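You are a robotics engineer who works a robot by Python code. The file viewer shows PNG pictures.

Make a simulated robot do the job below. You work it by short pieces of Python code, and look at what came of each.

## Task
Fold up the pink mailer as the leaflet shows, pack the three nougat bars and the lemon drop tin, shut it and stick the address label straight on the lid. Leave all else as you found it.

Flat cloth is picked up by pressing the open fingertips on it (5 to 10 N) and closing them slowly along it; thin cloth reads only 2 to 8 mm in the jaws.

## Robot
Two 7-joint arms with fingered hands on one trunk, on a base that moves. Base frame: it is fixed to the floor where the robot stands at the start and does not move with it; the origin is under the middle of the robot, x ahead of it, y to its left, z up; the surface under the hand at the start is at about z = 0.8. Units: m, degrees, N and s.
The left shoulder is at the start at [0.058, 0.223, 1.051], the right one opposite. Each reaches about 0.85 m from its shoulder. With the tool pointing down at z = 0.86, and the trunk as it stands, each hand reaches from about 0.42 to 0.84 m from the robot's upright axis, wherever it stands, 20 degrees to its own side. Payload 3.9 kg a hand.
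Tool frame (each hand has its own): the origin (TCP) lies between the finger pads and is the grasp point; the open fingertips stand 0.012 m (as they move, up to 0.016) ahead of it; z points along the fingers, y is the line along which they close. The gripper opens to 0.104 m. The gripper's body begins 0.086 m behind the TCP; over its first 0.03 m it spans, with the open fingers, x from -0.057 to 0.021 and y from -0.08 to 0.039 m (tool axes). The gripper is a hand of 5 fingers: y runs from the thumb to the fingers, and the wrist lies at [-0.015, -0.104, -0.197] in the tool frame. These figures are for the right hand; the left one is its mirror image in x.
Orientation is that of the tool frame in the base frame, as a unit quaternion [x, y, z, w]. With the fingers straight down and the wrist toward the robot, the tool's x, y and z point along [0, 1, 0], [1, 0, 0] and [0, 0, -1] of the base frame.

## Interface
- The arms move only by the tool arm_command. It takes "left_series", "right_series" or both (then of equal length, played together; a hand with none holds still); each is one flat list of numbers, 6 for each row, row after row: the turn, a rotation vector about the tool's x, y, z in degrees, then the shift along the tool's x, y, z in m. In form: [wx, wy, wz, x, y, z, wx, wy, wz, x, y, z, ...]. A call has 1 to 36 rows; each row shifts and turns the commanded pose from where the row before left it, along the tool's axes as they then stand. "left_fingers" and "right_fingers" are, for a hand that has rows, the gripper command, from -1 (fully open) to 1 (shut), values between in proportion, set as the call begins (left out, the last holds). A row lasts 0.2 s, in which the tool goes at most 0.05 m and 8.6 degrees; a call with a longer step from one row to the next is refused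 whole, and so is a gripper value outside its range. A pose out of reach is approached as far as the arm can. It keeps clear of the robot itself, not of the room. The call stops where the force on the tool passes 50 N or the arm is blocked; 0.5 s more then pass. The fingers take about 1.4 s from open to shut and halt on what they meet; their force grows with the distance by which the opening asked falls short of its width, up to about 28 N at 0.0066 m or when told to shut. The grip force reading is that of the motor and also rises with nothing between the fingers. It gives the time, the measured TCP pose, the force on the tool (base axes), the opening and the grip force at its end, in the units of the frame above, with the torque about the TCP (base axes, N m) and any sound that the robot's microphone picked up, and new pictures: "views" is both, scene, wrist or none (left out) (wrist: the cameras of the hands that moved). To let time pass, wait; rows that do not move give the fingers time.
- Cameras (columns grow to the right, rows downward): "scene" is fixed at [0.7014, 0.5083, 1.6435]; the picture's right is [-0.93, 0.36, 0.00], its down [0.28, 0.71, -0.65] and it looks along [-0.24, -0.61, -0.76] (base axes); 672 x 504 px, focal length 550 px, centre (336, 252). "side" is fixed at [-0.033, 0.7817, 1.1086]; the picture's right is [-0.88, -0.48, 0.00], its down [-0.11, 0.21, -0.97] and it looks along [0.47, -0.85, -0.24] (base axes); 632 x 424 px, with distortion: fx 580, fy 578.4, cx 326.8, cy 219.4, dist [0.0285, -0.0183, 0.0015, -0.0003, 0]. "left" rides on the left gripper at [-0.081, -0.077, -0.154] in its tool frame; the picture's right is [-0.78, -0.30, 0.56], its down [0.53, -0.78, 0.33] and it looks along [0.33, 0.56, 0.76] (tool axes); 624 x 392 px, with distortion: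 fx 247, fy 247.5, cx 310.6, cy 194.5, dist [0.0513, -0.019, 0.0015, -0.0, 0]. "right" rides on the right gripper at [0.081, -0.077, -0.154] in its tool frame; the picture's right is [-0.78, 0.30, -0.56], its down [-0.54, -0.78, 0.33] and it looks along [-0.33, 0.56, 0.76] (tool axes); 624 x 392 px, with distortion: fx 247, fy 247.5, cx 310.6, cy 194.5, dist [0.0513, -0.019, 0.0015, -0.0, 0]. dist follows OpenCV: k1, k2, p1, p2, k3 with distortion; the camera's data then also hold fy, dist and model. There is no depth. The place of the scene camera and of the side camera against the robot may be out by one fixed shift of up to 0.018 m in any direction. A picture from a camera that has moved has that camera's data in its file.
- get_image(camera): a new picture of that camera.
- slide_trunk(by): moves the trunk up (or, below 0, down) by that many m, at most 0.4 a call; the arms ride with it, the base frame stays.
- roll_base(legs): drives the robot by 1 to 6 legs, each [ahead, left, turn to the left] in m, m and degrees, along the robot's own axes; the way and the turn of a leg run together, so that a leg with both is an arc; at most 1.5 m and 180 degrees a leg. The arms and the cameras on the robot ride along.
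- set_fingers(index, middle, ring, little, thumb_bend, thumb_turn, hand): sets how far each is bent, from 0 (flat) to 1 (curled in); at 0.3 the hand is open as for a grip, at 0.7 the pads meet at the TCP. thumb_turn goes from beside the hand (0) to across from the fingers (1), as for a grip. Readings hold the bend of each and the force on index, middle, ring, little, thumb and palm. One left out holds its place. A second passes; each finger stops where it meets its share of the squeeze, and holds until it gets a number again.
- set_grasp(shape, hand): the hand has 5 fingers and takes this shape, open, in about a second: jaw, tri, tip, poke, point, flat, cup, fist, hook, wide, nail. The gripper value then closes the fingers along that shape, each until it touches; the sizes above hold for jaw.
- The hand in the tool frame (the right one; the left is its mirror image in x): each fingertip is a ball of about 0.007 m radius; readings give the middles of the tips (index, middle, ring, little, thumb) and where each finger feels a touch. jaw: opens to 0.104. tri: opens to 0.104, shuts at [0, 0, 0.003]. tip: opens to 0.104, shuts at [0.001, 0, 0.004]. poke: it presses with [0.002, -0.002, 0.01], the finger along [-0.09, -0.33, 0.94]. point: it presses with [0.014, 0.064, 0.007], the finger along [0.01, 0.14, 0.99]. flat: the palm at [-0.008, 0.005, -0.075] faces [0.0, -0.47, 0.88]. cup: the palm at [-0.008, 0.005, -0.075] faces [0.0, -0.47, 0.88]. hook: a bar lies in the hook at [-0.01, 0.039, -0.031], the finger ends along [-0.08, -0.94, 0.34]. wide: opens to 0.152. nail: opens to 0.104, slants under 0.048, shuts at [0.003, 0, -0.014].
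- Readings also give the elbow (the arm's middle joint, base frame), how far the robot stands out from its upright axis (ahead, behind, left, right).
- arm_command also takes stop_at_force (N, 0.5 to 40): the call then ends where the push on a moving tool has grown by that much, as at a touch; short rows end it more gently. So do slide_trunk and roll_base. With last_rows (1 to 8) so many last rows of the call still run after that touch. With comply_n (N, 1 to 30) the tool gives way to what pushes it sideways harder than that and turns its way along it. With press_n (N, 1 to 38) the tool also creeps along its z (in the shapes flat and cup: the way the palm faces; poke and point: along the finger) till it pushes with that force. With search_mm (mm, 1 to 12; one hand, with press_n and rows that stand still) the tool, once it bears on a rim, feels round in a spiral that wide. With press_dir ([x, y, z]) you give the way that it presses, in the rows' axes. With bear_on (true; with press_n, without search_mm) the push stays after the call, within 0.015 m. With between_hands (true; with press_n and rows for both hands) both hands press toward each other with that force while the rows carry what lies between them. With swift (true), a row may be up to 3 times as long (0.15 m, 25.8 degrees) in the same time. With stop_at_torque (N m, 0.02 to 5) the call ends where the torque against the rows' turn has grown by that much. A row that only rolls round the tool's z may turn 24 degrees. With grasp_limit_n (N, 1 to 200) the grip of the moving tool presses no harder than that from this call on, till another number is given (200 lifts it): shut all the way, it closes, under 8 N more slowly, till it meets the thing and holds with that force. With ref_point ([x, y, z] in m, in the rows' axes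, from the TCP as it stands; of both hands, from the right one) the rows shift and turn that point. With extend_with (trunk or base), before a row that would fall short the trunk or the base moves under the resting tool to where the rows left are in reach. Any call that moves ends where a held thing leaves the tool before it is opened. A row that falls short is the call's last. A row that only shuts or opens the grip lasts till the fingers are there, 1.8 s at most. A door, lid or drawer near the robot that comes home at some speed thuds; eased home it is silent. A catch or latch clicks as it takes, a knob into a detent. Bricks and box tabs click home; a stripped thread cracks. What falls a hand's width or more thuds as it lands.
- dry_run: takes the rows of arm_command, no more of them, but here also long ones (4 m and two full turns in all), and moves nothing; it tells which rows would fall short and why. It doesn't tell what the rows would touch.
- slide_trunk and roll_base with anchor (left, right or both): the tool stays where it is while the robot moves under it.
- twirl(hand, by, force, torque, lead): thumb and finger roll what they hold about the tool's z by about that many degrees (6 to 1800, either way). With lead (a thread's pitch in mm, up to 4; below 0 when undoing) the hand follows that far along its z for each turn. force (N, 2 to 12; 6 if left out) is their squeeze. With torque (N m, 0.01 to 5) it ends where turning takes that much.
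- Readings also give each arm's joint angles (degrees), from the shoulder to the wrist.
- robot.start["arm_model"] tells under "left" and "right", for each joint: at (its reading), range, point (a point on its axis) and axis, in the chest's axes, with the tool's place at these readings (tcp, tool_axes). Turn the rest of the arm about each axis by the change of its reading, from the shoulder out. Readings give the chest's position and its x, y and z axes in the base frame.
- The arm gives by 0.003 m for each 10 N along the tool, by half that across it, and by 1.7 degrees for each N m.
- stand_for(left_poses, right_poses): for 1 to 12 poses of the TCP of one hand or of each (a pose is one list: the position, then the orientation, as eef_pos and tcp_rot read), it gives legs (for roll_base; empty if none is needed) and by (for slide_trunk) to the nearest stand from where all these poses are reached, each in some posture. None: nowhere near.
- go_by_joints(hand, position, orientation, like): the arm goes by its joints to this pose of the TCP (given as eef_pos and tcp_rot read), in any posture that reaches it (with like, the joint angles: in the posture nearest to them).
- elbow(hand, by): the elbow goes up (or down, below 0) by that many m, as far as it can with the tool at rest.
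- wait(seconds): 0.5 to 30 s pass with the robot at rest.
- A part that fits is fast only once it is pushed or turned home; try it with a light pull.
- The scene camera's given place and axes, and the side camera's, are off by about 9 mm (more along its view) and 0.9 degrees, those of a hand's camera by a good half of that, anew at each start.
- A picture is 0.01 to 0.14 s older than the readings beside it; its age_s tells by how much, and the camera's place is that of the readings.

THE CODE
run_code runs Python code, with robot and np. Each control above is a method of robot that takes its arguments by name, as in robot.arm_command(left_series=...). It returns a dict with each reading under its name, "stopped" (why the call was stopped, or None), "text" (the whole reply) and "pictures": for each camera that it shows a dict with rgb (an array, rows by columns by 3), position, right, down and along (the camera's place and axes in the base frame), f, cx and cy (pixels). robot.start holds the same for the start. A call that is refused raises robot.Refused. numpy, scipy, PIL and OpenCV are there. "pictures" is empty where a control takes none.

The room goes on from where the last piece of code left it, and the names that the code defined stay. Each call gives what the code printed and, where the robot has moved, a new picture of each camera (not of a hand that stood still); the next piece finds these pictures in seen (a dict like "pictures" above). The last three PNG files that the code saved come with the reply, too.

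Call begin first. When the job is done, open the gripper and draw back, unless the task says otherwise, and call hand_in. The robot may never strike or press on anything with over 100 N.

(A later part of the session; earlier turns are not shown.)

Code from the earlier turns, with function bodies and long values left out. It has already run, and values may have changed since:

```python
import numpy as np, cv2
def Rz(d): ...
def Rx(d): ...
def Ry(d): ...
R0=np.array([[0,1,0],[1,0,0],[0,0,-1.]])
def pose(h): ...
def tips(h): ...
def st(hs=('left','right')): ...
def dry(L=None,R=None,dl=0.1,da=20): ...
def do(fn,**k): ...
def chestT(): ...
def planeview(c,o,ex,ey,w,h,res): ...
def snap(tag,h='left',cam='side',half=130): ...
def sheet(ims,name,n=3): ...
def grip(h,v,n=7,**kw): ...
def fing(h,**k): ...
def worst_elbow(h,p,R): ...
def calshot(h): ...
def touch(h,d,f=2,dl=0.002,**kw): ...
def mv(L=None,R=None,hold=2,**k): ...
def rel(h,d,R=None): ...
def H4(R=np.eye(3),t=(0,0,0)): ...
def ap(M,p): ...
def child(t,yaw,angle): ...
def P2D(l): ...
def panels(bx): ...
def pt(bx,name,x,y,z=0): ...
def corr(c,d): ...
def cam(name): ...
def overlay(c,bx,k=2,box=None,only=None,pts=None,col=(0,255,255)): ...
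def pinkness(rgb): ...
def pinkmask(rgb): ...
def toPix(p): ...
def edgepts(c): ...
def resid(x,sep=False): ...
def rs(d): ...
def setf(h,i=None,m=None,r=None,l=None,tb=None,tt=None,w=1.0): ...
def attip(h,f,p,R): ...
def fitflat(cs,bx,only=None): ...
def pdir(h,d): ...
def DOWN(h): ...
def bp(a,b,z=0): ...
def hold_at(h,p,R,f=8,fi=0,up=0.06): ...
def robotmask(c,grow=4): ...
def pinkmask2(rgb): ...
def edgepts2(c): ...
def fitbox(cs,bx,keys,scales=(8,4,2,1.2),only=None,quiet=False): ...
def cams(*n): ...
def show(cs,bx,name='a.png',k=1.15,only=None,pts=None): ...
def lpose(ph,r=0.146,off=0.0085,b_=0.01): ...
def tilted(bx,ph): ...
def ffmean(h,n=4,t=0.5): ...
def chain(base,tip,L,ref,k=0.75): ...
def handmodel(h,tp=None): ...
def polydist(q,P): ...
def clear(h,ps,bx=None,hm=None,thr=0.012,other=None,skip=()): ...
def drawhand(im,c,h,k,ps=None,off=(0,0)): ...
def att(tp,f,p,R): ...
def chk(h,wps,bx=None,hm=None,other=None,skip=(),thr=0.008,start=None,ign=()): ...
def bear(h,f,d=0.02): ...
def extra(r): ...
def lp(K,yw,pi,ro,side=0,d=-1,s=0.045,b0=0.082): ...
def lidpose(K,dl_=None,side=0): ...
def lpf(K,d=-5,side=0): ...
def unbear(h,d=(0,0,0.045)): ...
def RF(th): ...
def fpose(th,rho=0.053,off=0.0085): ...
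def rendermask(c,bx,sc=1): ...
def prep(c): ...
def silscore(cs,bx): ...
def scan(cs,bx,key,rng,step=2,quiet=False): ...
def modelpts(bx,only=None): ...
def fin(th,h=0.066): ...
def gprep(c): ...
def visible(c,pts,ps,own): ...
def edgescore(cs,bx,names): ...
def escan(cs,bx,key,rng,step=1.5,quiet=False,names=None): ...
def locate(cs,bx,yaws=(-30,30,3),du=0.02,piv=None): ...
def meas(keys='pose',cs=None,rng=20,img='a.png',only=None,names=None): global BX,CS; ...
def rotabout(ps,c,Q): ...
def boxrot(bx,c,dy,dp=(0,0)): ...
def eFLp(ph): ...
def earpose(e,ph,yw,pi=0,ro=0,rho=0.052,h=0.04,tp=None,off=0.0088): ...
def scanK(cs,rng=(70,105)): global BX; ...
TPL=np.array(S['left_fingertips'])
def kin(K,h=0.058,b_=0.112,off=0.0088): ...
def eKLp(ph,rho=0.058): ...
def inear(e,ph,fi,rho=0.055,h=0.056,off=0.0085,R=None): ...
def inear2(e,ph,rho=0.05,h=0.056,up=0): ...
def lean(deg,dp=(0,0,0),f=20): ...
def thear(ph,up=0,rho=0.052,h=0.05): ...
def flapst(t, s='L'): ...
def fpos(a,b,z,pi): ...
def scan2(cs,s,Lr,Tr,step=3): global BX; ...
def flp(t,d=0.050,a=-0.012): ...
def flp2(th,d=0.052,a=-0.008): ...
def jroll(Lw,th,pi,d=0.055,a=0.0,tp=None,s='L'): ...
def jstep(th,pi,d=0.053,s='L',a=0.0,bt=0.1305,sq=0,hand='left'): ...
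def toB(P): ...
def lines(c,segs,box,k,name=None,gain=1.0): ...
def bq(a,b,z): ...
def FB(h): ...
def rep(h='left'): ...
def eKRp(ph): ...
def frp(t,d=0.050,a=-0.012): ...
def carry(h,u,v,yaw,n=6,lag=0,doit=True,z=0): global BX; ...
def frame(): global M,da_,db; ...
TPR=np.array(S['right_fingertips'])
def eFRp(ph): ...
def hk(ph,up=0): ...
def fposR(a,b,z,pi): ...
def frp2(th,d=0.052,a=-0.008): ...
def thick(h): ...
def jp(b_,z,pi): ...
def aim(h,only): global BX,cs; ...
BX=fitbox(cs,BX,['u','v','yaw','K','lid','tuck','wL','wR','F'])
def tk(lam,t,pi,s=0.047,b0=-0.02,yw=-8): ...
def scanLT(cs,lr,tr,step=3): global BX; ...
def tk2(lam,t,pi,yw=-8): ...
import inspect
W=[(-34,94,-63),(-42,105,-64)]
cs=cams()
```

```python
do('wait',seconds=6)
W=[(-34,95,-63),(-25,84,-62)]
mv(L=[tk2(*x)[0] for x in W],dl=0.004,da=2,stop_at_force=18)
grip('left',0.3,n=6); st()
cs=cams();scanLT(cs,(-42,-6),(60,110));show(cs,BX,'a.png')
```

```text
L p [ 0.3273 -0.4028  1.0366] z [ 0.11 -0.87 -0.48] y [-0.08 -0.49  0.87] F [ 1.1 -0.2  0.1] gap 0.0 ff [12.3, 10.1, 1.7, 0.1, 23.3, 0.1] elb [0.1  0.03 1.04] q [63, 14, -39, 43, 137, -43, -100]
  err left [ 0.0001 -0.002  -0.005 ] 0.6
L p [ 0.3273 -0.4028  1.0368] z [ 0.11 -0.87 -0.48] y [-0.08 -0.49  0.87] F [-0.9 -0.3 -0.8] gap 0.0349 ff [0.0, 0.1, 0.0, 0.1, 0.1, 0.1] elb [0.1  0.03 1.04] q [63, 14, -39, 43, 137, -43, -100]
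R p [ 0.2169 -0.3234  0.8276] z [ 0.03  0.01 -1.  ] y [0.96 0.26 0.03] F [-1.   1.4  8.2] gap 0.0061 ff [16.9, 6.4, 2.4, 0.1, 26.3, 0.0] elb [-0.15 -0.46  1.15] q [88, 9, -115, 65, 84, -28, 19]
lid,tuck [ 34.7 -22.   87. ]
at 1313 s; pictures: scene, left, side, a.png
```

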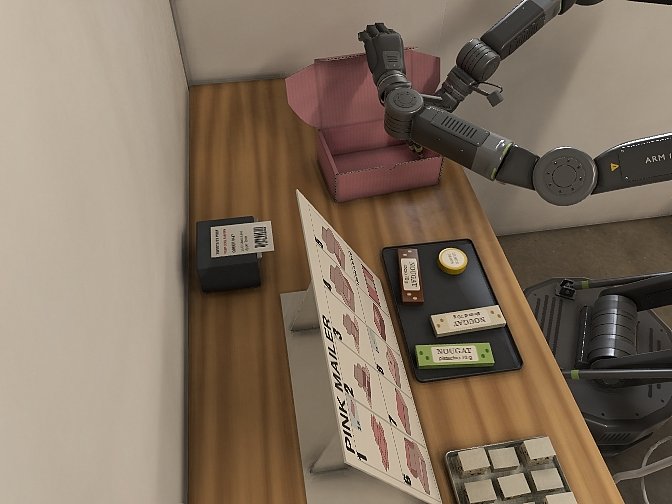

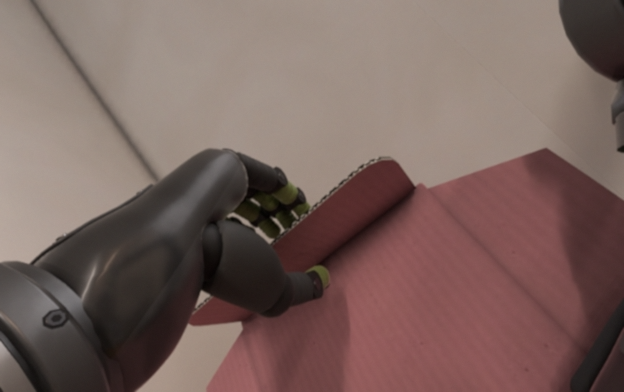

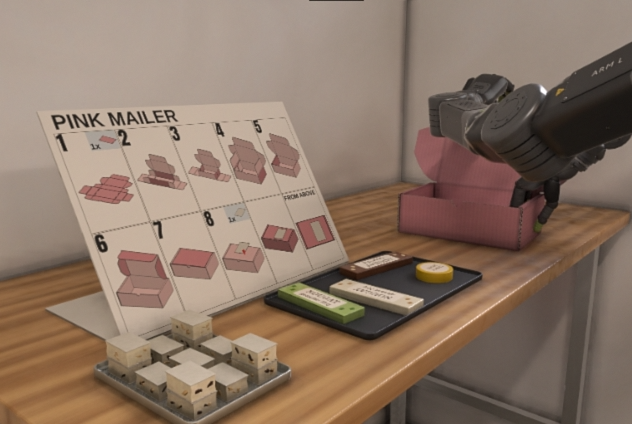

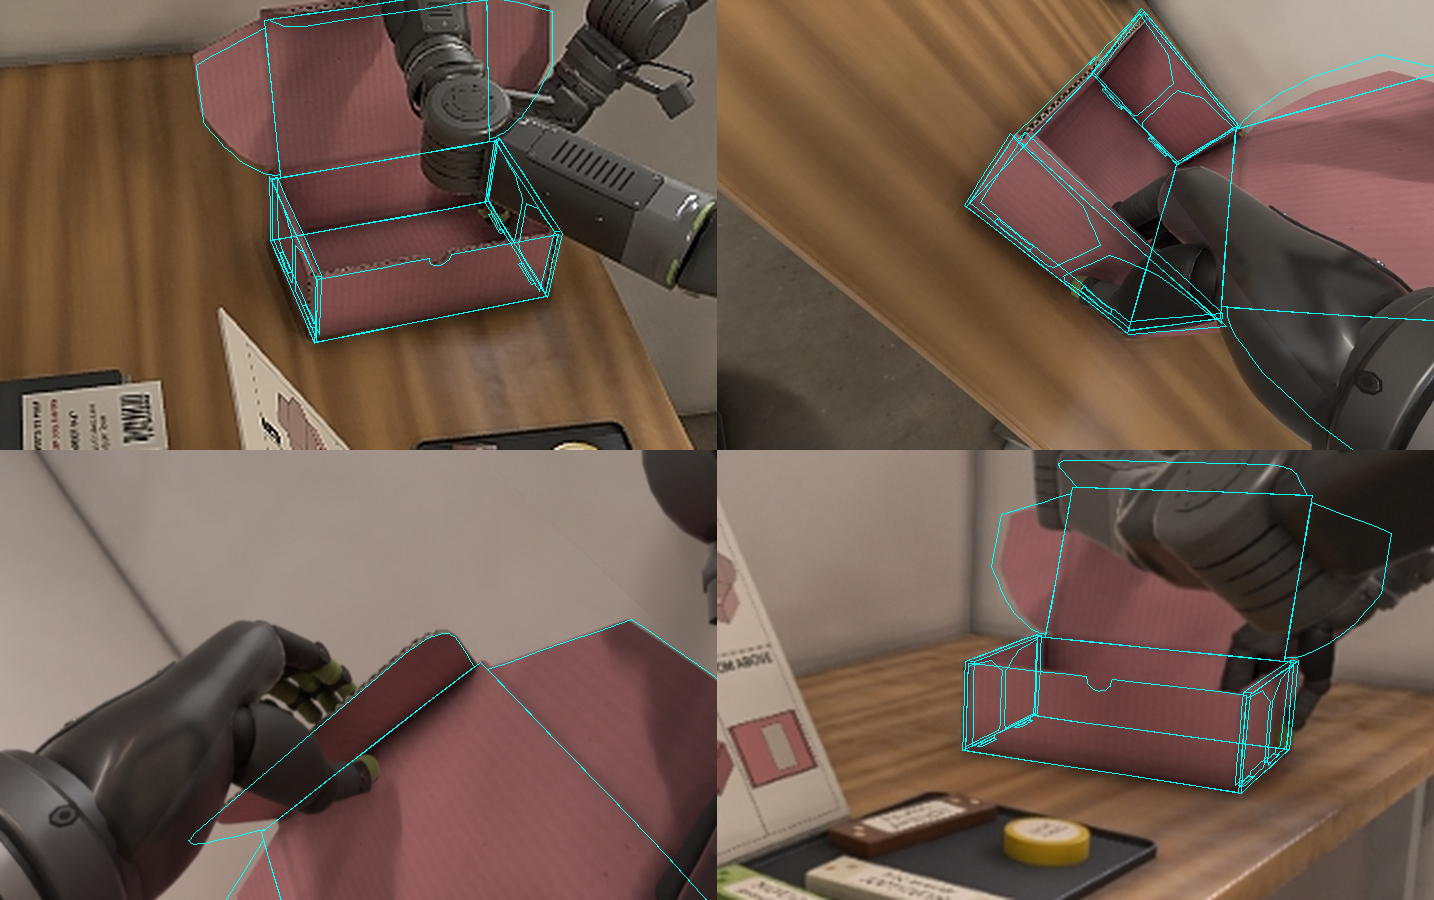

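```python
BX.update(lid=-26,tuck=85);frame()
p,R=pose('left')
d=pt(BX,'tuck',0.1,0,0)-pt(BX,'tuck',0.04,0,0)
Rf=Rz(BX['yaw']-9)@R0
W=[(p+d,R),(bp(-0.04,0.02,0.21),Rz(BX['yaw'])@Ry(-30)@Rz(-9)@R0),(bp(-0.076,0.037,0.12),Rf)]
chk('left',W,BX,other=pose('right'));dry(L=W)
print(R0, toB(pose('right')[0]))
```

```text
chk left ok
every row is in reach
left fingertips at the last pose, as now bent (base frame): [[0.307, -0.3, 0.918], [0.323, -0.303, 0.918], [0.339, -0.308, 0.922], [0.353, -0.313, 0.934], [0.324, -0.251, 0.919]]
[[ 0.  1.  0.]
 [ 1.  0.  0.]
 [ 0.  0. -1.]] [[ 0.01266259 -0.12100567  0.0261    ]]
at 1313 s; pictures: scene, side
```

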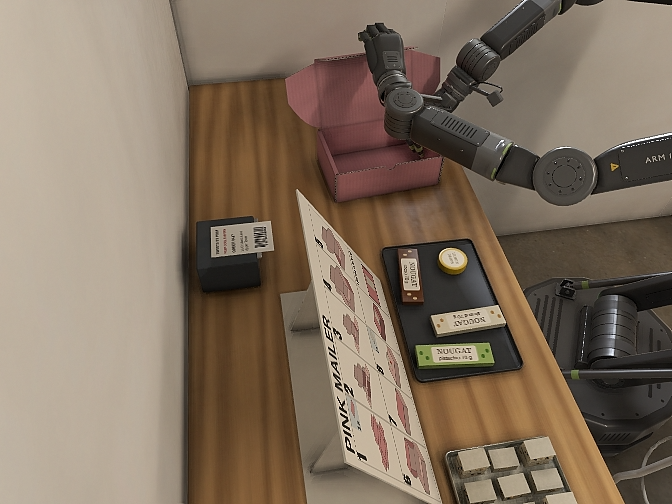

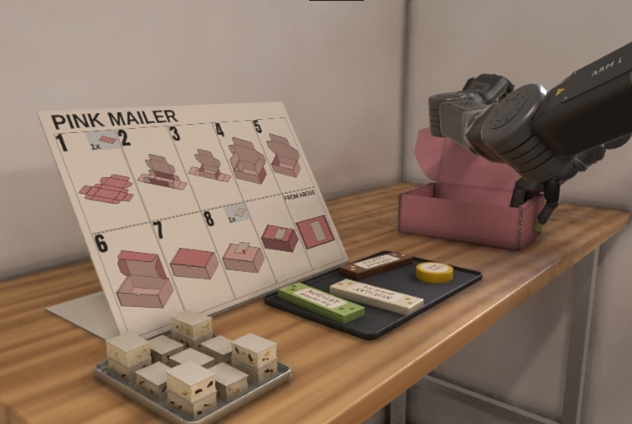

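```python
mv(L=W[:1],dl=0.01)
mv(L=W[1:],dl=0.02,da=5)
cs=cams();BX=fitbox(cs,BX,['u','v','yaw','K','lid','tuck']);frame();show(cs,BX,'a.png');st();print(BX)
print(panels(BX)['wR'][1],panels(BX)['tuck'][1])
```

```text
L p [ 0.3192 -0.3485  1.0673] z [ 0.11 -0.87 -0.48] y [-0.08 -0.49  0.87] F [ 0.4 -0.1 -0.2] gap 0.0349 ff [0.0, 0.0, 0.0, 0.1, 0.0, 0.0] elb [0.11 0.09 1.03] q [59, 25, -39, 61, 135, -39, -90]
  err left [-0.0018  0.0026  0.0008] 0.0
L p [ 0.364  -0.2156  0.9211] z [-0. -0. -1.] y [-0.04 -1.    0.  ] F [-0.1 -1.   1.2] gap 0.0349 ff [0.0, 0.0, 0.0, 0.1, 0.1, 0.1] elb [0.15 0.07 1.13] q [83, 27, -78, 39, 109, -66, -57]
fit {'u': 0.3365, 'v': -0.3018, 'yaw': -84.3, 'K': 88.6, 'lid': -22.9, 'tuck': 85.5} inl [376, 679, 1023, 267] / [558, 732, 1147, 903] med 0.41
L p [ 0.364  -0.2156  0.9211] z [-0. -0. -1.] y [-0.04 -1.    0.  ] F [-0.1 -1.   1.2] gap 0.0349 ff [0.0, 0.0, 0.0, 0.1, 0.1, 0.1] elb [0.15 0.07 1.13] q [83, 27, -78, 39, 109, -66, -57]
R p [ 0.2171 -0.3234  0.8274] z [ 0.03  0.01 -1.  ] y [0.96 0.26 0.03] F [-1.3  1.5  9.7] gap 0.006 ff [16.7, 6.4, 2.2, 0.0, 26.8, 0.0] elb [-0.14 -0.46  1.15] q [88, 9, -115, 66, 84, -28, 19]
{'F': 90, 'K': 88.5554055822112, 'eFL': 90, 'eFR': 89, 'eKL': 90, 'eKR': 89, 'L': 90, 'R': 89.02559071300708, 'L1': 90, 'L2': 90, 'R1': 90, 'R2': 90, 'lid': -22.890199674835127, 'wL': 0, 'wR': 0, 'tuck': 85.46078974751389, 'u': 0.3365144527946505, 'v': -0.3017723767738082, 'yaw': -84.29373700500108, 'pitch': 0, 'z': 0.8015}
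[[0.     0.003  0.    ]
 [0.008  0.004  0.    ]
 [0.017  0.0075 0.    ]
 [0.035  0.02   0.    ]
 [0.052  0.039  0.    ]
 [0.069  0.066  0.    ]
 [0.069  0.119  0.    ]
 [0.     0.143  0.    ]] [[ 0.         -0.106       0.        ]
 [ 0.052      -0.106       0.        ]
 [ 0.062      -0.10332051  0.        ]
 [ 0.06932051 -0.096       0.        ]
 [ 0.072      -0.086       0.        ]
 [ 0.072       0.086       0.        ]
 [ 0.06932051  0.096       0.        ]
 [ 0.062       0.10332051  0.        ]
 [ 0.052       0.106       0.        ]
 [ 0.          0.106       0.        ]]
at 1318 s; pictures: scene, left, side, a.png
```

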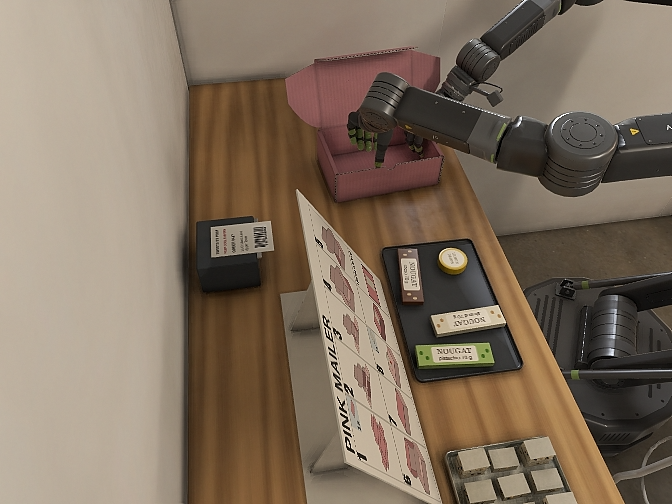

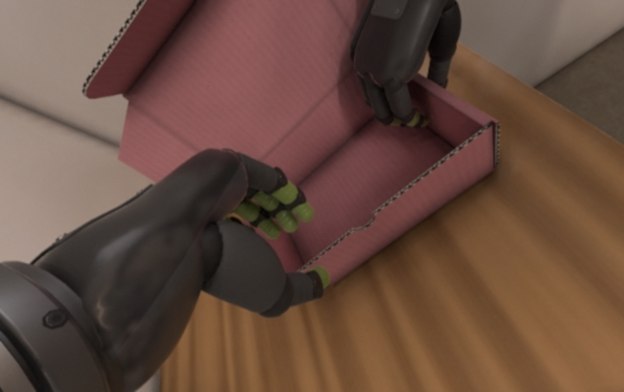

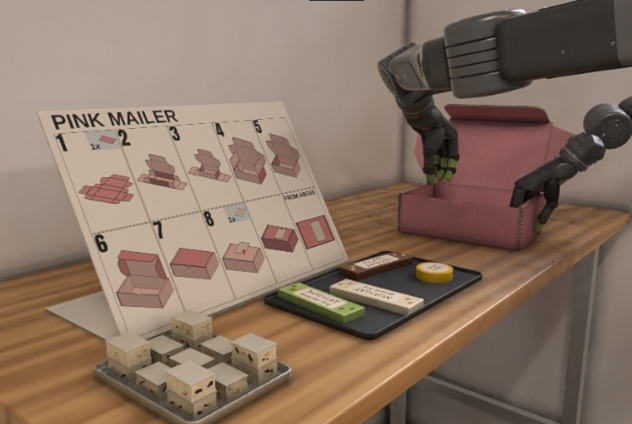

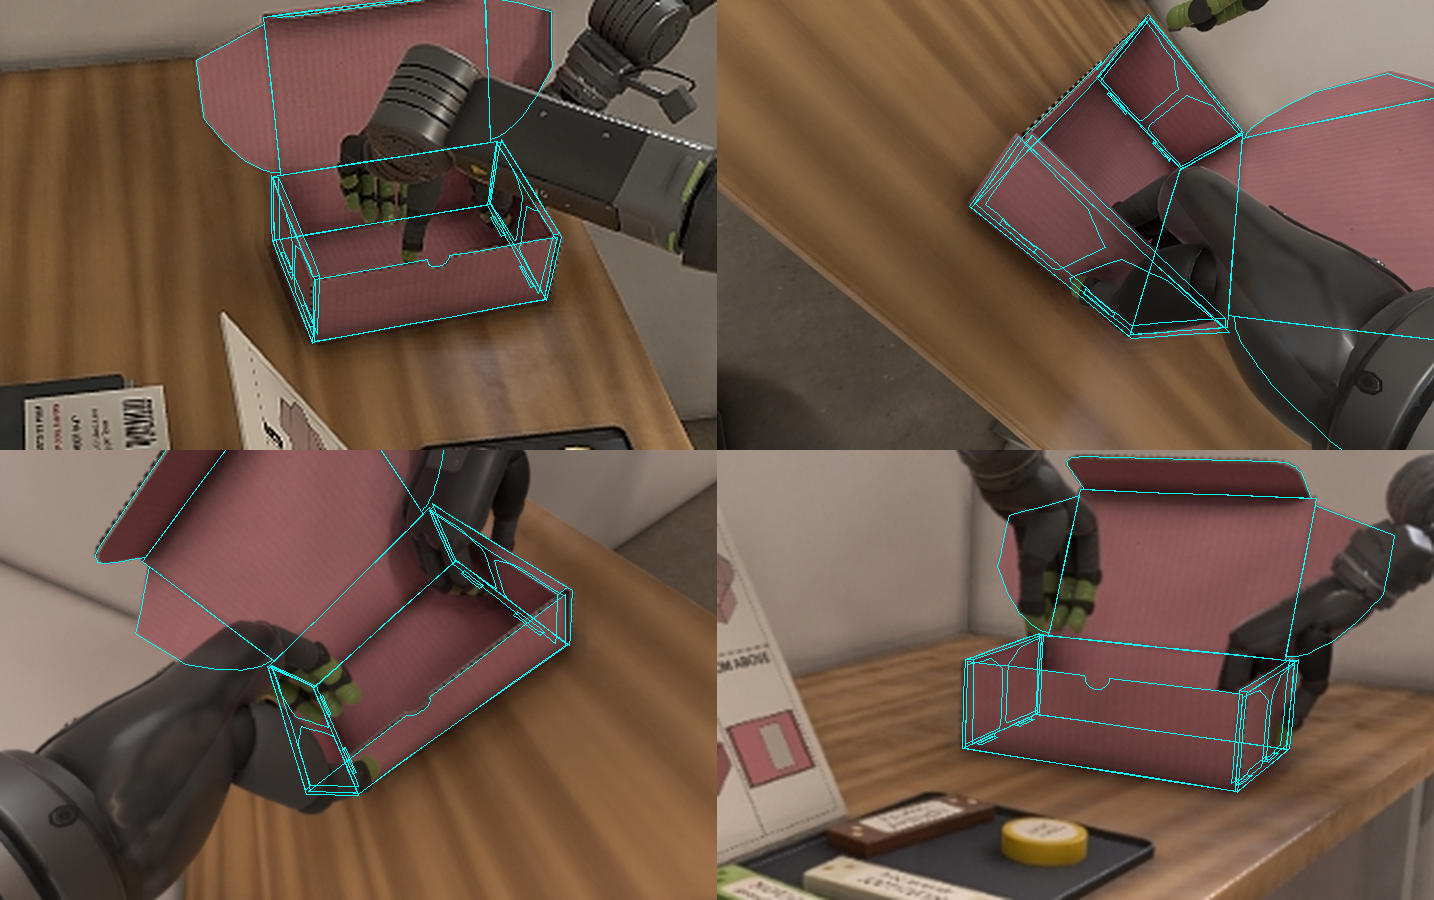

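```python
Rf=Rz(BX['yaw']-9)@R0
W=[(bp(-0.0765,0.037,0.11),Rf),(bp(-0.0765,0.037,0.048),Rf)]
if chk('left',W,BX,other=pose('right'),thr=0.004):
    mv(L=W,dl=0.01,stop_at_force=6)
    grip('left',1,n=7,grasp_limit_n=200); st()
    mv(L=rel('left',[0,0,0]),hold=5,press_n=12,press_dir=DOWN('left'),bear_on=True)
    grip('right',0.35,n=6)
    st()
    cs=cams();BX=fitbox(cs,BX,['u','v','yaw','K','lid','tuck']);frame();show(cs,BX,'a.png')
```

```text
chk left ok
L p [ 0.3675 -0.2233  0.8488] z [ 0.    0.01 -1.  ] y [-0.06 -1.   -0.01] F [0.7 0.5 0.5] gap 0.0349 ff [0.1, 0.0, 0.1, 0.1, 0.1, 0.1] elb [0.13 0.04 1.11] q [77, 19, -77, 23, 112, -63, -70]
  err left [ 0.0018 -0.0013 -0.0007] 0.4
L p [ 0.3674 -0.2229  0.8476] z [ 0.01  0.   -1.  ] y [-0.06 -1.   -0.  ] F [ 1.9  1.3 -0.1] gap 0.0001 ff [14.9, 6.0, 2.9, 0.0, 25.2, 0.0] elb [0.13 0.04 1.11] q [77, 19, -77, 23, 112, -63, -70]
R p [ 0.2174 -0.325   0.8262] z [ 0.03  0.01 -1.  ] y [0.97 0.26 0.03] F [-2.1 -1.   9.9] gap 0.0066 ff [14.3, 7.2, 2.1, 0.0, 25.4, 0.0] elb [-0.14 -0.46  1.15] q [87, 9, -115, 65, 84, -28, 19]
L p [ 0.3676 -0.2232  0.8467] z [ 0.01 -0.   -1.  ] y [-0.06 -1.    0.  ] F [-0.1  4.2 11.7] gap 0.0002 ff [15.4, 5.8, 3.1, 0.0, 28.6, 0.0] elb [0.13 0.02 1.1 ] q [77, 17, -76, 20, 112, -64, -72]
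L p [ 0.3677 -0.2237  0.8468] z [ 0.  0. -1.] y [-0.06 -1.   -0.  ] F [-2.2  5.  10.6] gap 0.0001 ff [14.7, 5.7, 2.9, 0.0, 28.0, 0.0] elb [0.13 0.03 1.1 ] q [77, 18, -76, 20, 112, -64, -72]
R p [ 0.2159 -0.3248  0.8211] z [ 0.02  0.01 -1.  ] y [0.97 0.26 0.02] F [-0.7 -0.1  0.2] gap 0.035 ff [0.0, 0.1, 0.1, 0.0, 0.0, 0.0] elb [-0.15 -0.47  1.15] q [87, 9, -115, 64, 85, -27, 18]
fit {'u': 0.3367, 'v': -0.3033, 'yaw': -84.3, 'K': 87.5, 'lid': -19.2, 'tuck': 83.1} inl [358, 573, 1188, 219] / [544, 637, 1505, 885] med 0.49
at 1329 s; pictures: scene, right, left, side, a.png
```

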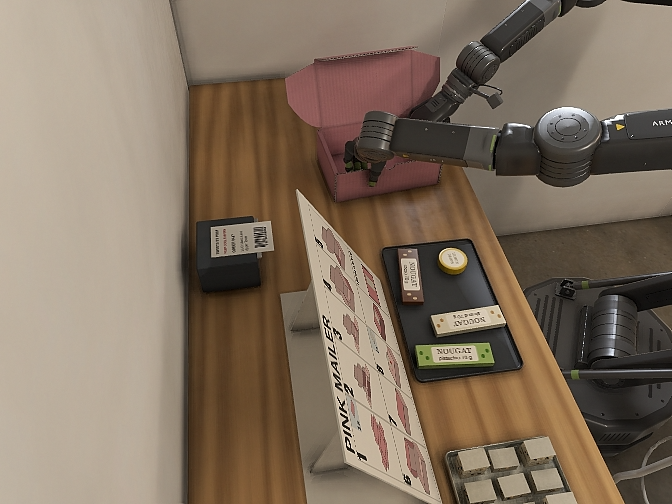

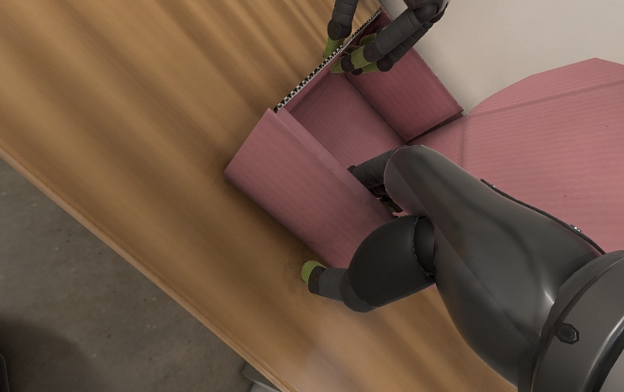

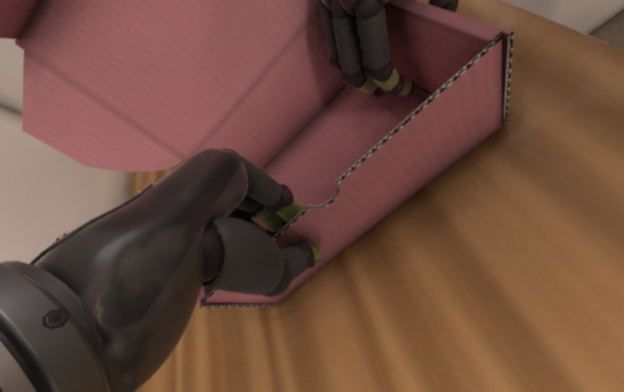

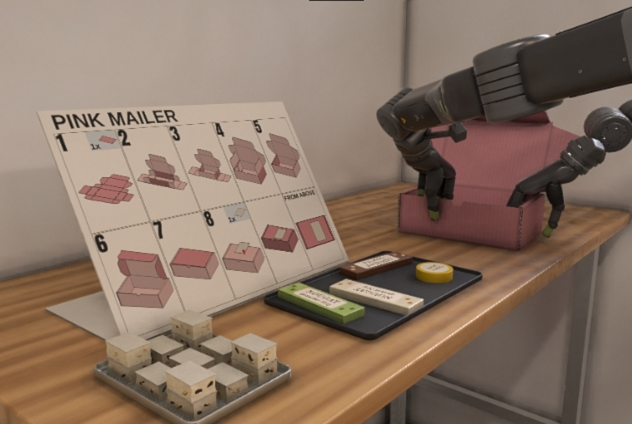

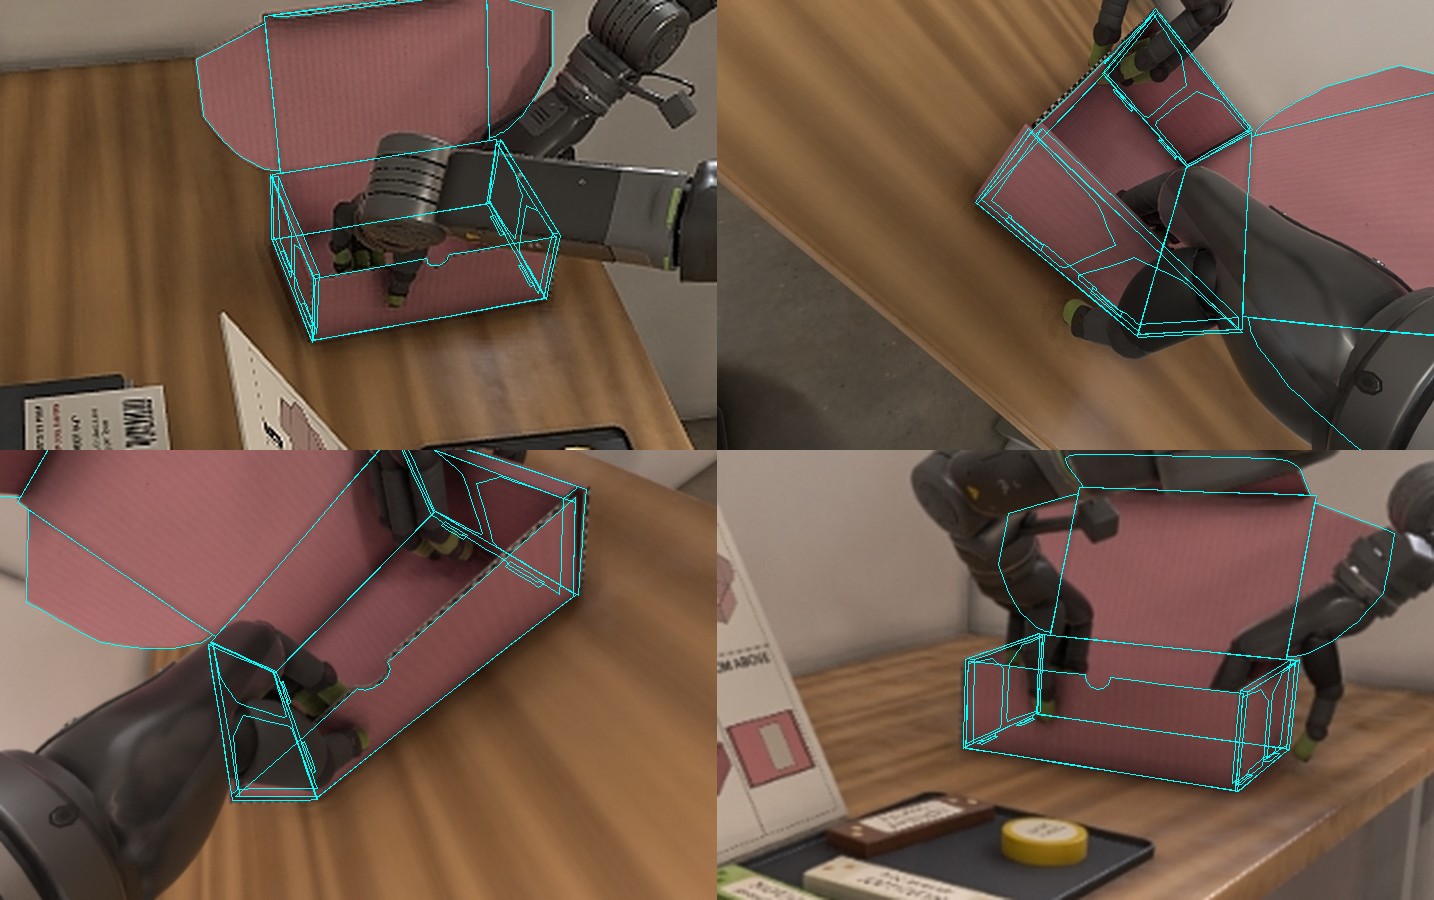

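```python
print(TPR)
def lamw(ph,l0): return l0+np.interp(ph,[0,10,20,32,60,75,90,105,120],[0,5,11,17,18,14,7,0,-6])
def wpose(s,ph,l0,yw,pi=8,ro=0,x=0.045,y=0.054,off=0.0088,tp=None,lam=None):
    e='w'+s;sg=1 if s=='R' else -1
    b_=dict(BX,**{e:ph,'lid':lamw(ph,l0) if lam is None else lam})
    R=Rz(BX['yaw']+sg*yw)@Ry(pi)@Rx(ro)@R0
    return att((TPR if s=='R' else TPL) if tp is None else tp,0,pt(b_,e,x,sg*y,-off),R),b_
l0=BX['lid']
ywR=lambda ph:np.interp(ph,[0,45,120],[120,115,85])
hmR=handmodel('right',TPR)
p,R=pose('right')
W1=[(p+[0,0,0.03],R),(p+[0,0.01,0.085],R),(p+[-0.13,0.01,0.11],R)]
chk('right',W1,BX,other=pose('left'),thr=0.004)
Ps=[wpose('R',ph,l0,ywR(ph)) for ph in (0,20,40,60,80,100,120)]
pre=wpose('R',0,l0,120,off=0.03)[0]
W2=[(pre[0]+[-0.07,0.0,0.02],pre[1]),pre]
chk('right',W2,BX,hm=hmR,other=pose('left'),start=W1[-1])
chk('right',[x[0] for x in Ps],[x[1] for x in Ps],hm=hmR,other=pose('left'),start=pre,ign=('indexD',))
dry(R=W1+W2+[x[0] for x in Ps])
for x in Ps: print(np.round(x[0][0],3),worst_elbow('right',*x[0]))
```

```text
[[ 0.0118  0.0964 -0.0247]
 [-0.0101 -0.0069 -0.0569]
 [-0.0252 -0.0092 -0.0618]
 [-0.0371 -0.0098 -0.0665]
 [ 0.0177  0.0296 -0.0266]]
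chk right ok
chk right ok
 wp 0 ik 0.0 elb -0.546 [(2, 'indexM', 'wR'), (4, 'indexP', 'wR')]
 wp 1 ik 0.0 elb -0.55 [(8, 'indexM', 'wR')]
chk right see above
every row is in reach
right fingertips at the last pose, as now bent (base frame): [[0.099, -0.411, 0.93], [0.096, -0.427, 0.93], [0.094, -0.443, 0.933], [0.095, -0.459, 0.946], [0.05, -0.408, 0.939]]
[ 0.119 -0.494  0.916] (np.float64(-0.546), np.float64(0.553))
[ 0.114 -0.467  0.924] (np.float64(-0.55), np.float64(0.531))
[ 0.115 -0.442  0.925] (np.float64(-0.549), np.float64(0.517))
[ 0.117 -0.419  0.925] (np.float64(-0.547), np.float64(0.502))
[ 0.124 -0.403  0.93 ] (np.float64(-0.542), np.float64(0.493))
[ 0.135 -0.396  0.936] (np.float64(-0.535), np.float64(0.494))
[ 0.149 -0.393  0.937] (np.float64(-0.526), np.float64(0.5))
at 1329 s; pictures: scene, side
```

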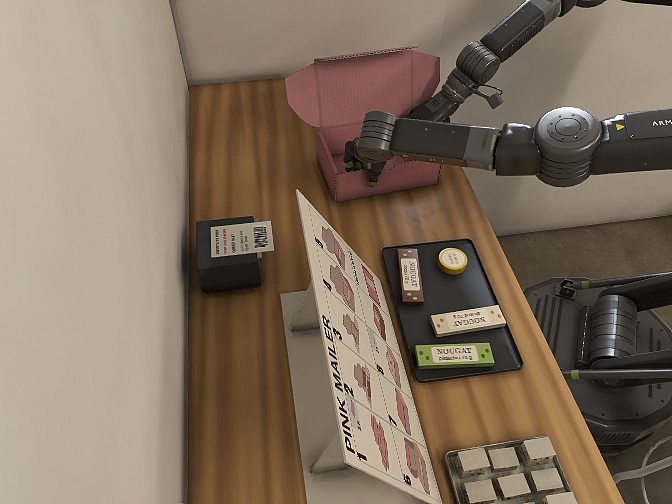

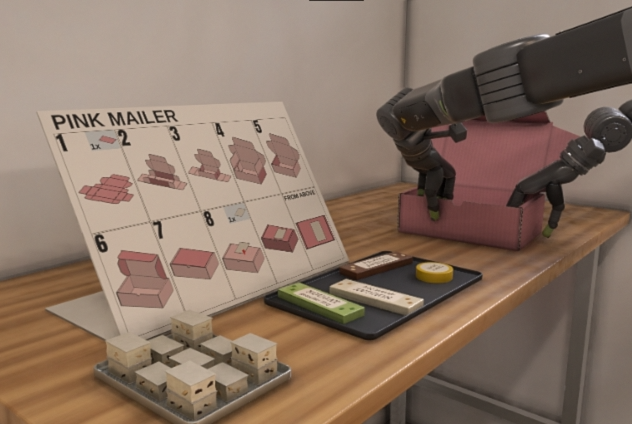

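```python
print([ (x[0],np.round(x[1:3],3).tolist()) if len(x)>2 else x for x in hmR][:4] if isinstance(hmR,list) else type(hmR))
for pi in (-10,-20,-30):
    Ps=[wpose('R',ph,l0,ywR(ph),pi=pi) for ph in (0,20,40,60,80,100,120)]
    pre=wpose('R',0,l0,120,off=0.03,pi=pi)[0]
    W2=[(pre[0]+[-0.07,0.0,0.02],pre[1]),pre]
    chk('right',W2,BX,hm=hmR,other=pose('left'),start=W1[-1])
    chk('right',[x[0] for x in Ps],[x[1] for x in Ps],hm=hmR,other=pose('left'),start=pre,ign=('indexD',))
    print([worst_elbow('right',*x[0]) for x in Ps[::3]])
    r=dry(R=W1+W2+[x[0] for x in Ps])
```

```text
<class 'tuple'>
chk right ok
 wp 0 ik 0.0 elb -0.562 [(5, 'indexM', 'wR')]
chk right see above
[(np.float64(-0.562), np.float64(0.545)), (np.float64(-0.566), np.float64(0.479)), (np.float64(-0.548), np.float64(0.46))]
every row is in reach
right fingertips at the last pose, as now bent (base frame): [[0.108, -0.412, 0.908], [0.105, -0.429, 0.908], [0.102, -0.445, 0.911], [0.1, -0.459, 0.924], [0.059, -0.41, 0.901]]
chk right ok
 wp 0 ik 0.0 elb -0.562 [(7, 'indexM', 'wR')]
chk right see above
[(np.float64(-0.562), np.float64(0.55)), (np.float64(-0.568), np.float64(0.479)), (np.float64(-0.552), np.float64(0.452))]
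every row is in reach
right fingertips at the last pose, as now bent (base frame): [[0.116, -0.414, 0.897], [0.113, -0.43, 0.897], [0.11, -0.446, 0.9], [0.105, -0.46, 0.913], [0.069, -0.412, 0.882]]
chk right ok
chk right ok
[(np.float64(-0.557), np.float64(0.561)), (np.float64(-0.566), np.float64(0.488)), (np.float64(-0.549), np.float64(0.457))]
every row is in reach
right fingertips at the last pose, as now bent (base frame): [[0.126, -0.415, 0.888], [0.123, -0.432, 0.888], [0.119, -0.447, 0.89], [0.112, -0.461, 0.902], [0.082, -0.414, 0.865]]
at 1329 s; pictures: scene, side
```

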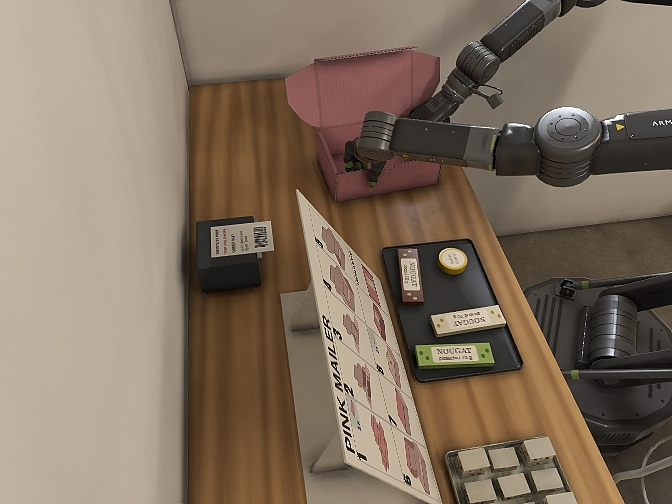

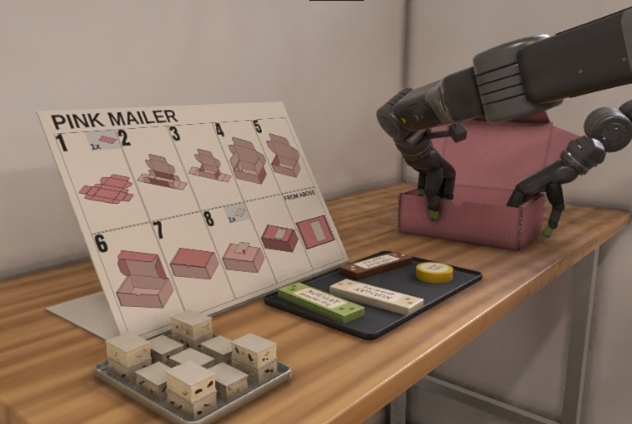

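```python
PI=-25
ywR=lambda ph:np.interp(ph,[0,45,120],[130,122,82])
Ps=[wpose('R',ph,l0,ywR(ph),pi=PI) for ph in (0,20,40,60,80,100,120)]
pre=wpose('R',0,l0,130,off=0.025,pi=PI)[0]
W2=[(pre[0]+[-0.08,0.0,0.02],pre[1]),pre]
ok=chk('right',W2,BX,hm=hmR,other=pose('left'),start=W1[-1])
chk('right',[x[0] for x in Ps],[x[1] for x in Ps],hm=hmR,other=pose('left'),start=pre,ign=('indexD',))
print([worst_elbow('right',*x[0]) for x in Ps[::3]])
r=dry(R=W1+W2+[x[0] for x in Ps])
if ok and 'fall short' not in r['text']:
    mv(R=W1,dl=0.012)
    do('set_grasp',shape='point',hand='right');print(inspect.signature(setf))
```

```text
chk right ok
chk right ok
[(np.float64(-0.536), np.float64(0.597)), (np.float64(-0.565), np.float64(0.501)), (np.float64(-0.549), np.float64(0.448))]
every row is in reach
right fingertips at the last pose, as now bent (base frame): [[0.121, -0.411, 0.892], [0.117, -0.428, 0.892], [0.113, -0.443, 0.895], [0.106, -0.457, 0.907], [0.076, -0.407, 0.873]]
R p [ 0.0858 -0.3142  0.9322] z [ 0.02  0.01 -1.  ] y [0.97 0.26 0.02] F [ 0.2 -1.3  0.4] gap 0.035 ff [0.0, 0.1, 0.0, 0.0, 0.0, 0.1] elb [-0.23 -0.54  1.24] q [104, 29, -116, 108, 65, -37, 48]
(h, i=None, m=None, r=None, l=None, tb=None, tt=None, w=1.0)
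at 1335 s; pictures: scene, right, side
```

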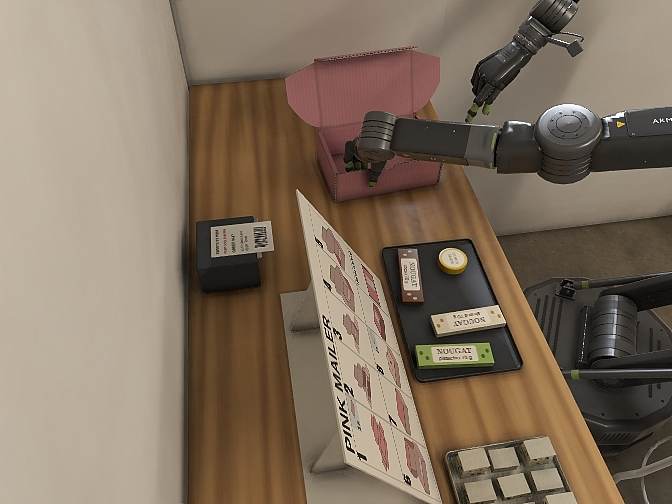

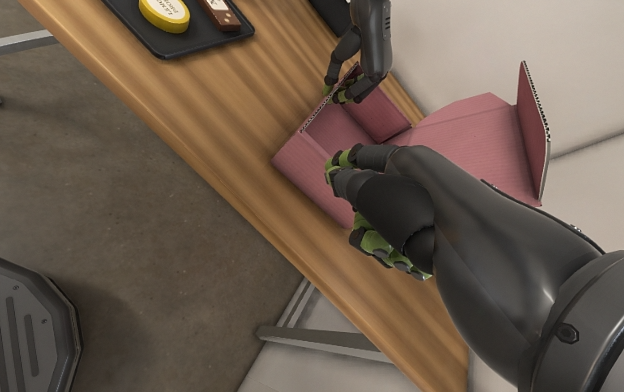

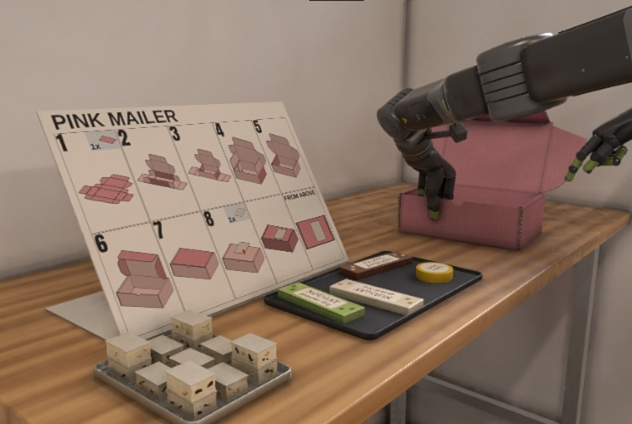

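```python
cs=cams();BX=fitbox(cs,BX,['u','v','yaw','K','lid','tuck']);frame();l0=BX['lid']
setf('right',i=0)
pre=wpose('R',0,l0,130,off=0.022,pi=PI)[0]
p,R=pose('right')
W2=[(p+[-0.05,-0.03,0],R),(pre[0]+[-0.08,0.0,0.02],pre[1]),pre]
if chk('right',W2,BX,other=pose('left')):
    mv(R=W2,dl=0.015,da=5,stop_at_force=None) if False else mv(R=W2,dl=0.015,da=5)
    aim('right',['wR','lid','K','R'])
```

```text
fit {'u': 0.3367, 'v': -0.3047, 'yaw': -84.0, 'K': 86.6, 'lid': -18.6, 'tuck': 83.8} inl [387, 453, 1223, 217] / [557, 483, 1453, 912] med 0.46
right bend [0.01, 1.0, 1.0, 1.0, 1.0, 0.87] [[0.0119, 0.0962, -0.0242], [-0.0105, -0.0074, -0.0581], [-0.0244, -0.0095, -0.0634], [-0.0371, -0.0092, -0.0673], [0.018, 0.0331, -0.0272]]
chk right ok
R p [ 0.1508 -0.5066  0.8592] z [ 0.29  0.31 -0.91] y [0.63 0.65 0.43] F [ 0.9 -0.  -0.5] gap 0.0484 ff [0.1, 0.0, 0.0, 0.0, 0.1, 0.0] elb [-0.23 -0.52  1.07] q [69, 25, -73, 35, 138, -65, -92]
fit {'u': 0.3368, 'v': -0.3043, 'yaw': -84.1} inl [340, 497, 1284, 258] / [518, 581, 1489, 919] med 0.54
[[ 0.12359468 -0.15463148  0.12050979]]
at 1342 s; pictures: scene, right, side, a.png
```

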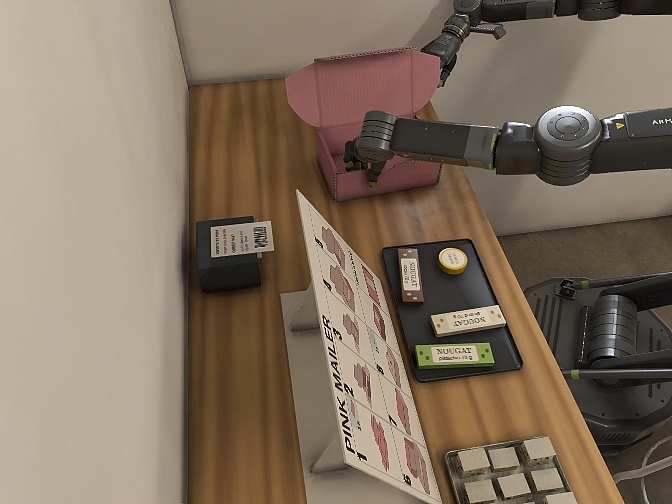

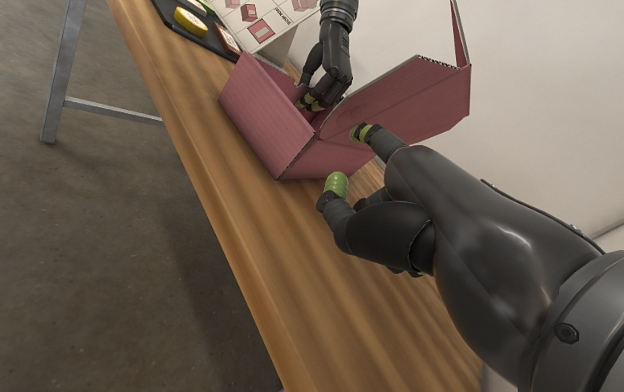

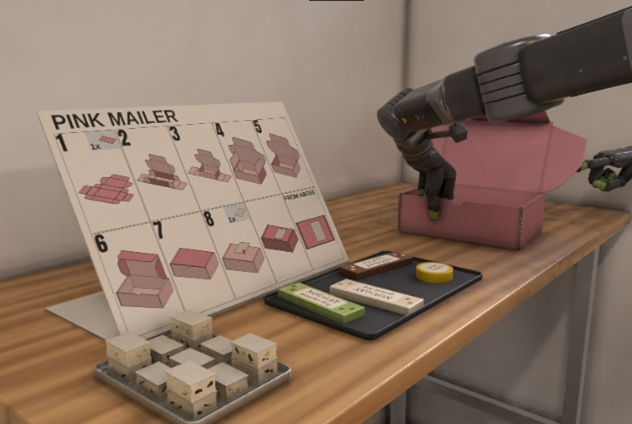

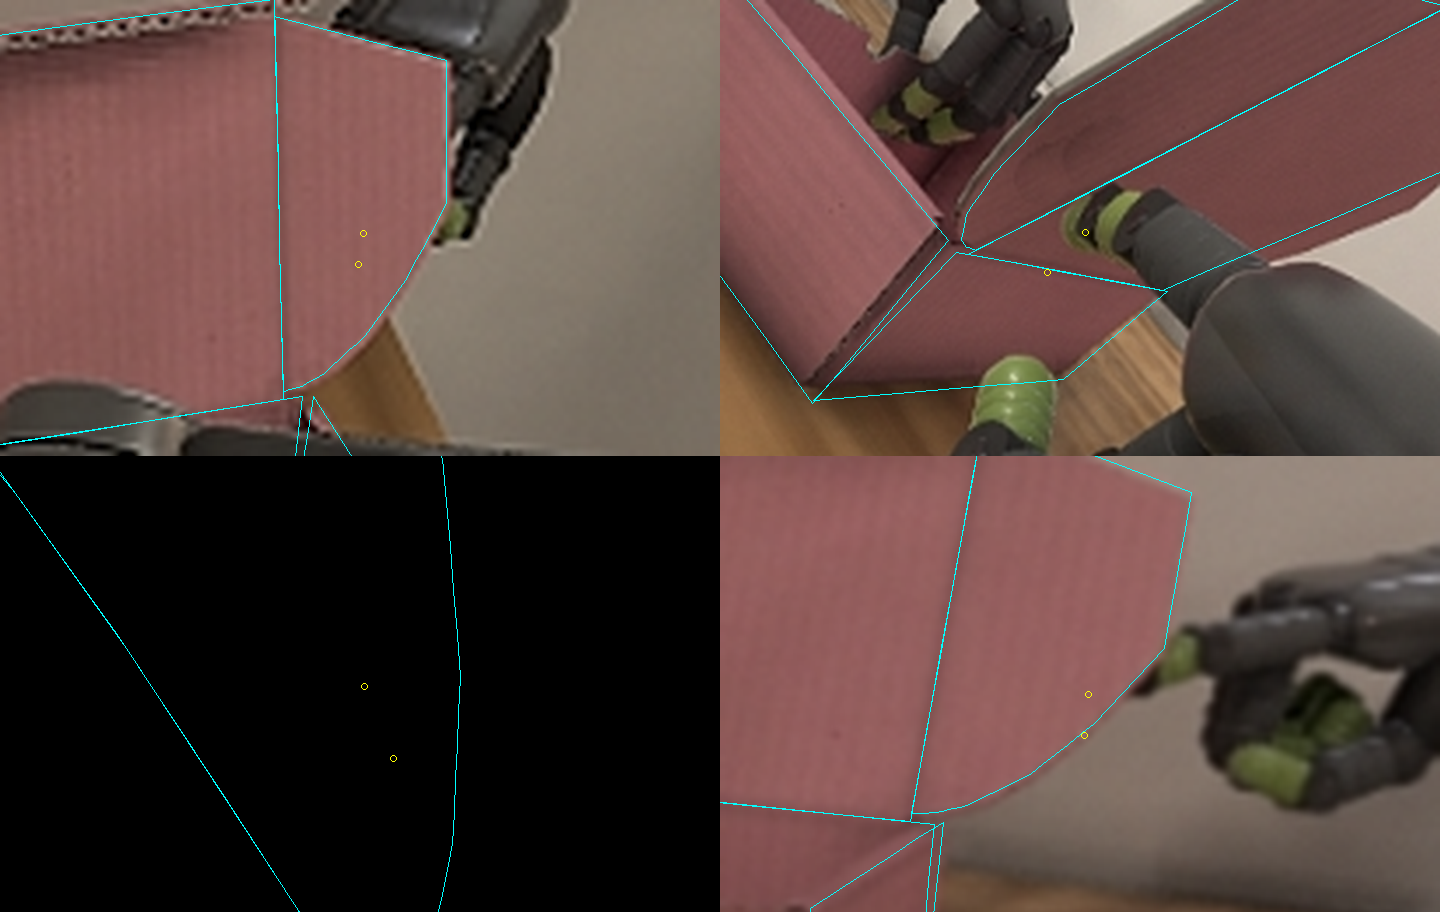

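```python
def tiptool(h):
    p,R=pose(h);return (tips(h)-p)@R
def scanW(cs,s,lr,wr,step=3):
    global BX
    best=None;e='w'+s;o='wL' if s=='R' else 'wR'
    for l in np.arange(lr[0],lr[1]+.1,2.):
        sc=edgescore(cs,dict(BX,lid=l),['lid',o,'tuck'])
        for t in np.arange(wr[0],wr[1]+.1,step):
            x=sc+edgescore(cs,dict(BX,lid=l,**{e:t}),[e])
            if best is None or x>best[0]:best=(x,l,t)
    BX.update({'lid':best[1],e:best[2]});print('lid,wing',np.round(best,1))
def wstep(s,phs,ywf,**k):
    h='right' if s=='R' else 'left';T0=TPR if s=='R' else TPL
    for ph in phs:
        ps,b_=wpose(s,ph,l0,ywf(ph),pi=PI,tp=tiptool(h),**k)
        mv(**{s:[ps]},dl=0.004,da=3,quiet=True)
        print(ph,'flex',np.round((tiptool(h)[0]-T0[0])*1e3),'F',np.round(FB(h),1))
def inpanel(e,P):
    M_=panels(BX)[e][0];return np.round(np.linalg.inv(M_)@np.r_[P,1],4)[:3]
wstep('R',[0,10,20,30,40,48],ywR)
cs=cams();scanW(cs,'R',(-24,14),(15,66));show(cs,BX,'a.png');print(inpanel('wR',tips('right')[0]));st()
```

```text
0 flex [ 0. -0.  0.] F [ 0.1 -0.1  0.7]
10 flex [-2.  3. -3.] F [ 1.2 -0.2 -0.4]
20 flex [ 8.  4. -7.] F [ 1.5 -2.  -0.8]
30 flex [ 7.  3. -4.] F [1.7 0.3 0. ]
40 flex [-4. -5.  7.] F [1.6 0.  0.8]
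48 flex [ 7. -8.  7.] F [ 1.6 -0.3 -0.9]
lid,wing [16.8 10.  33. ]
[ 0.0509  0.0578 -0.0035]
L p [ 0.3684 -0.2247  0.8459] z [ 0.01 -0.   -1.  ] y [-0.06 -1.    0.  ] F [-1.2  5.3 11.2] gap 0.0001 ff [17.2, 5.5, 2.4, 0.0, 27.3, 0.0] elb [0.13 0.02 1.1 ] q [77, 17, -77, 20, 113, -64, -72]
R p [ 0.1406 -0.4291  0.8821] z [ 0.34  0.25 -0.91] y [0.73 0.54 0.42] F [-0.1 -1.6 -0.9] gap 0.0414 ff [1.6, 0.1, 0.1, 0.1, 0.1, 0.1] elb [-0.29 -0.56  1.08] q [69, 39, -82, 75, 129, -33, -65]
at 1353 s; pictures: scene, right, side, a.png
```

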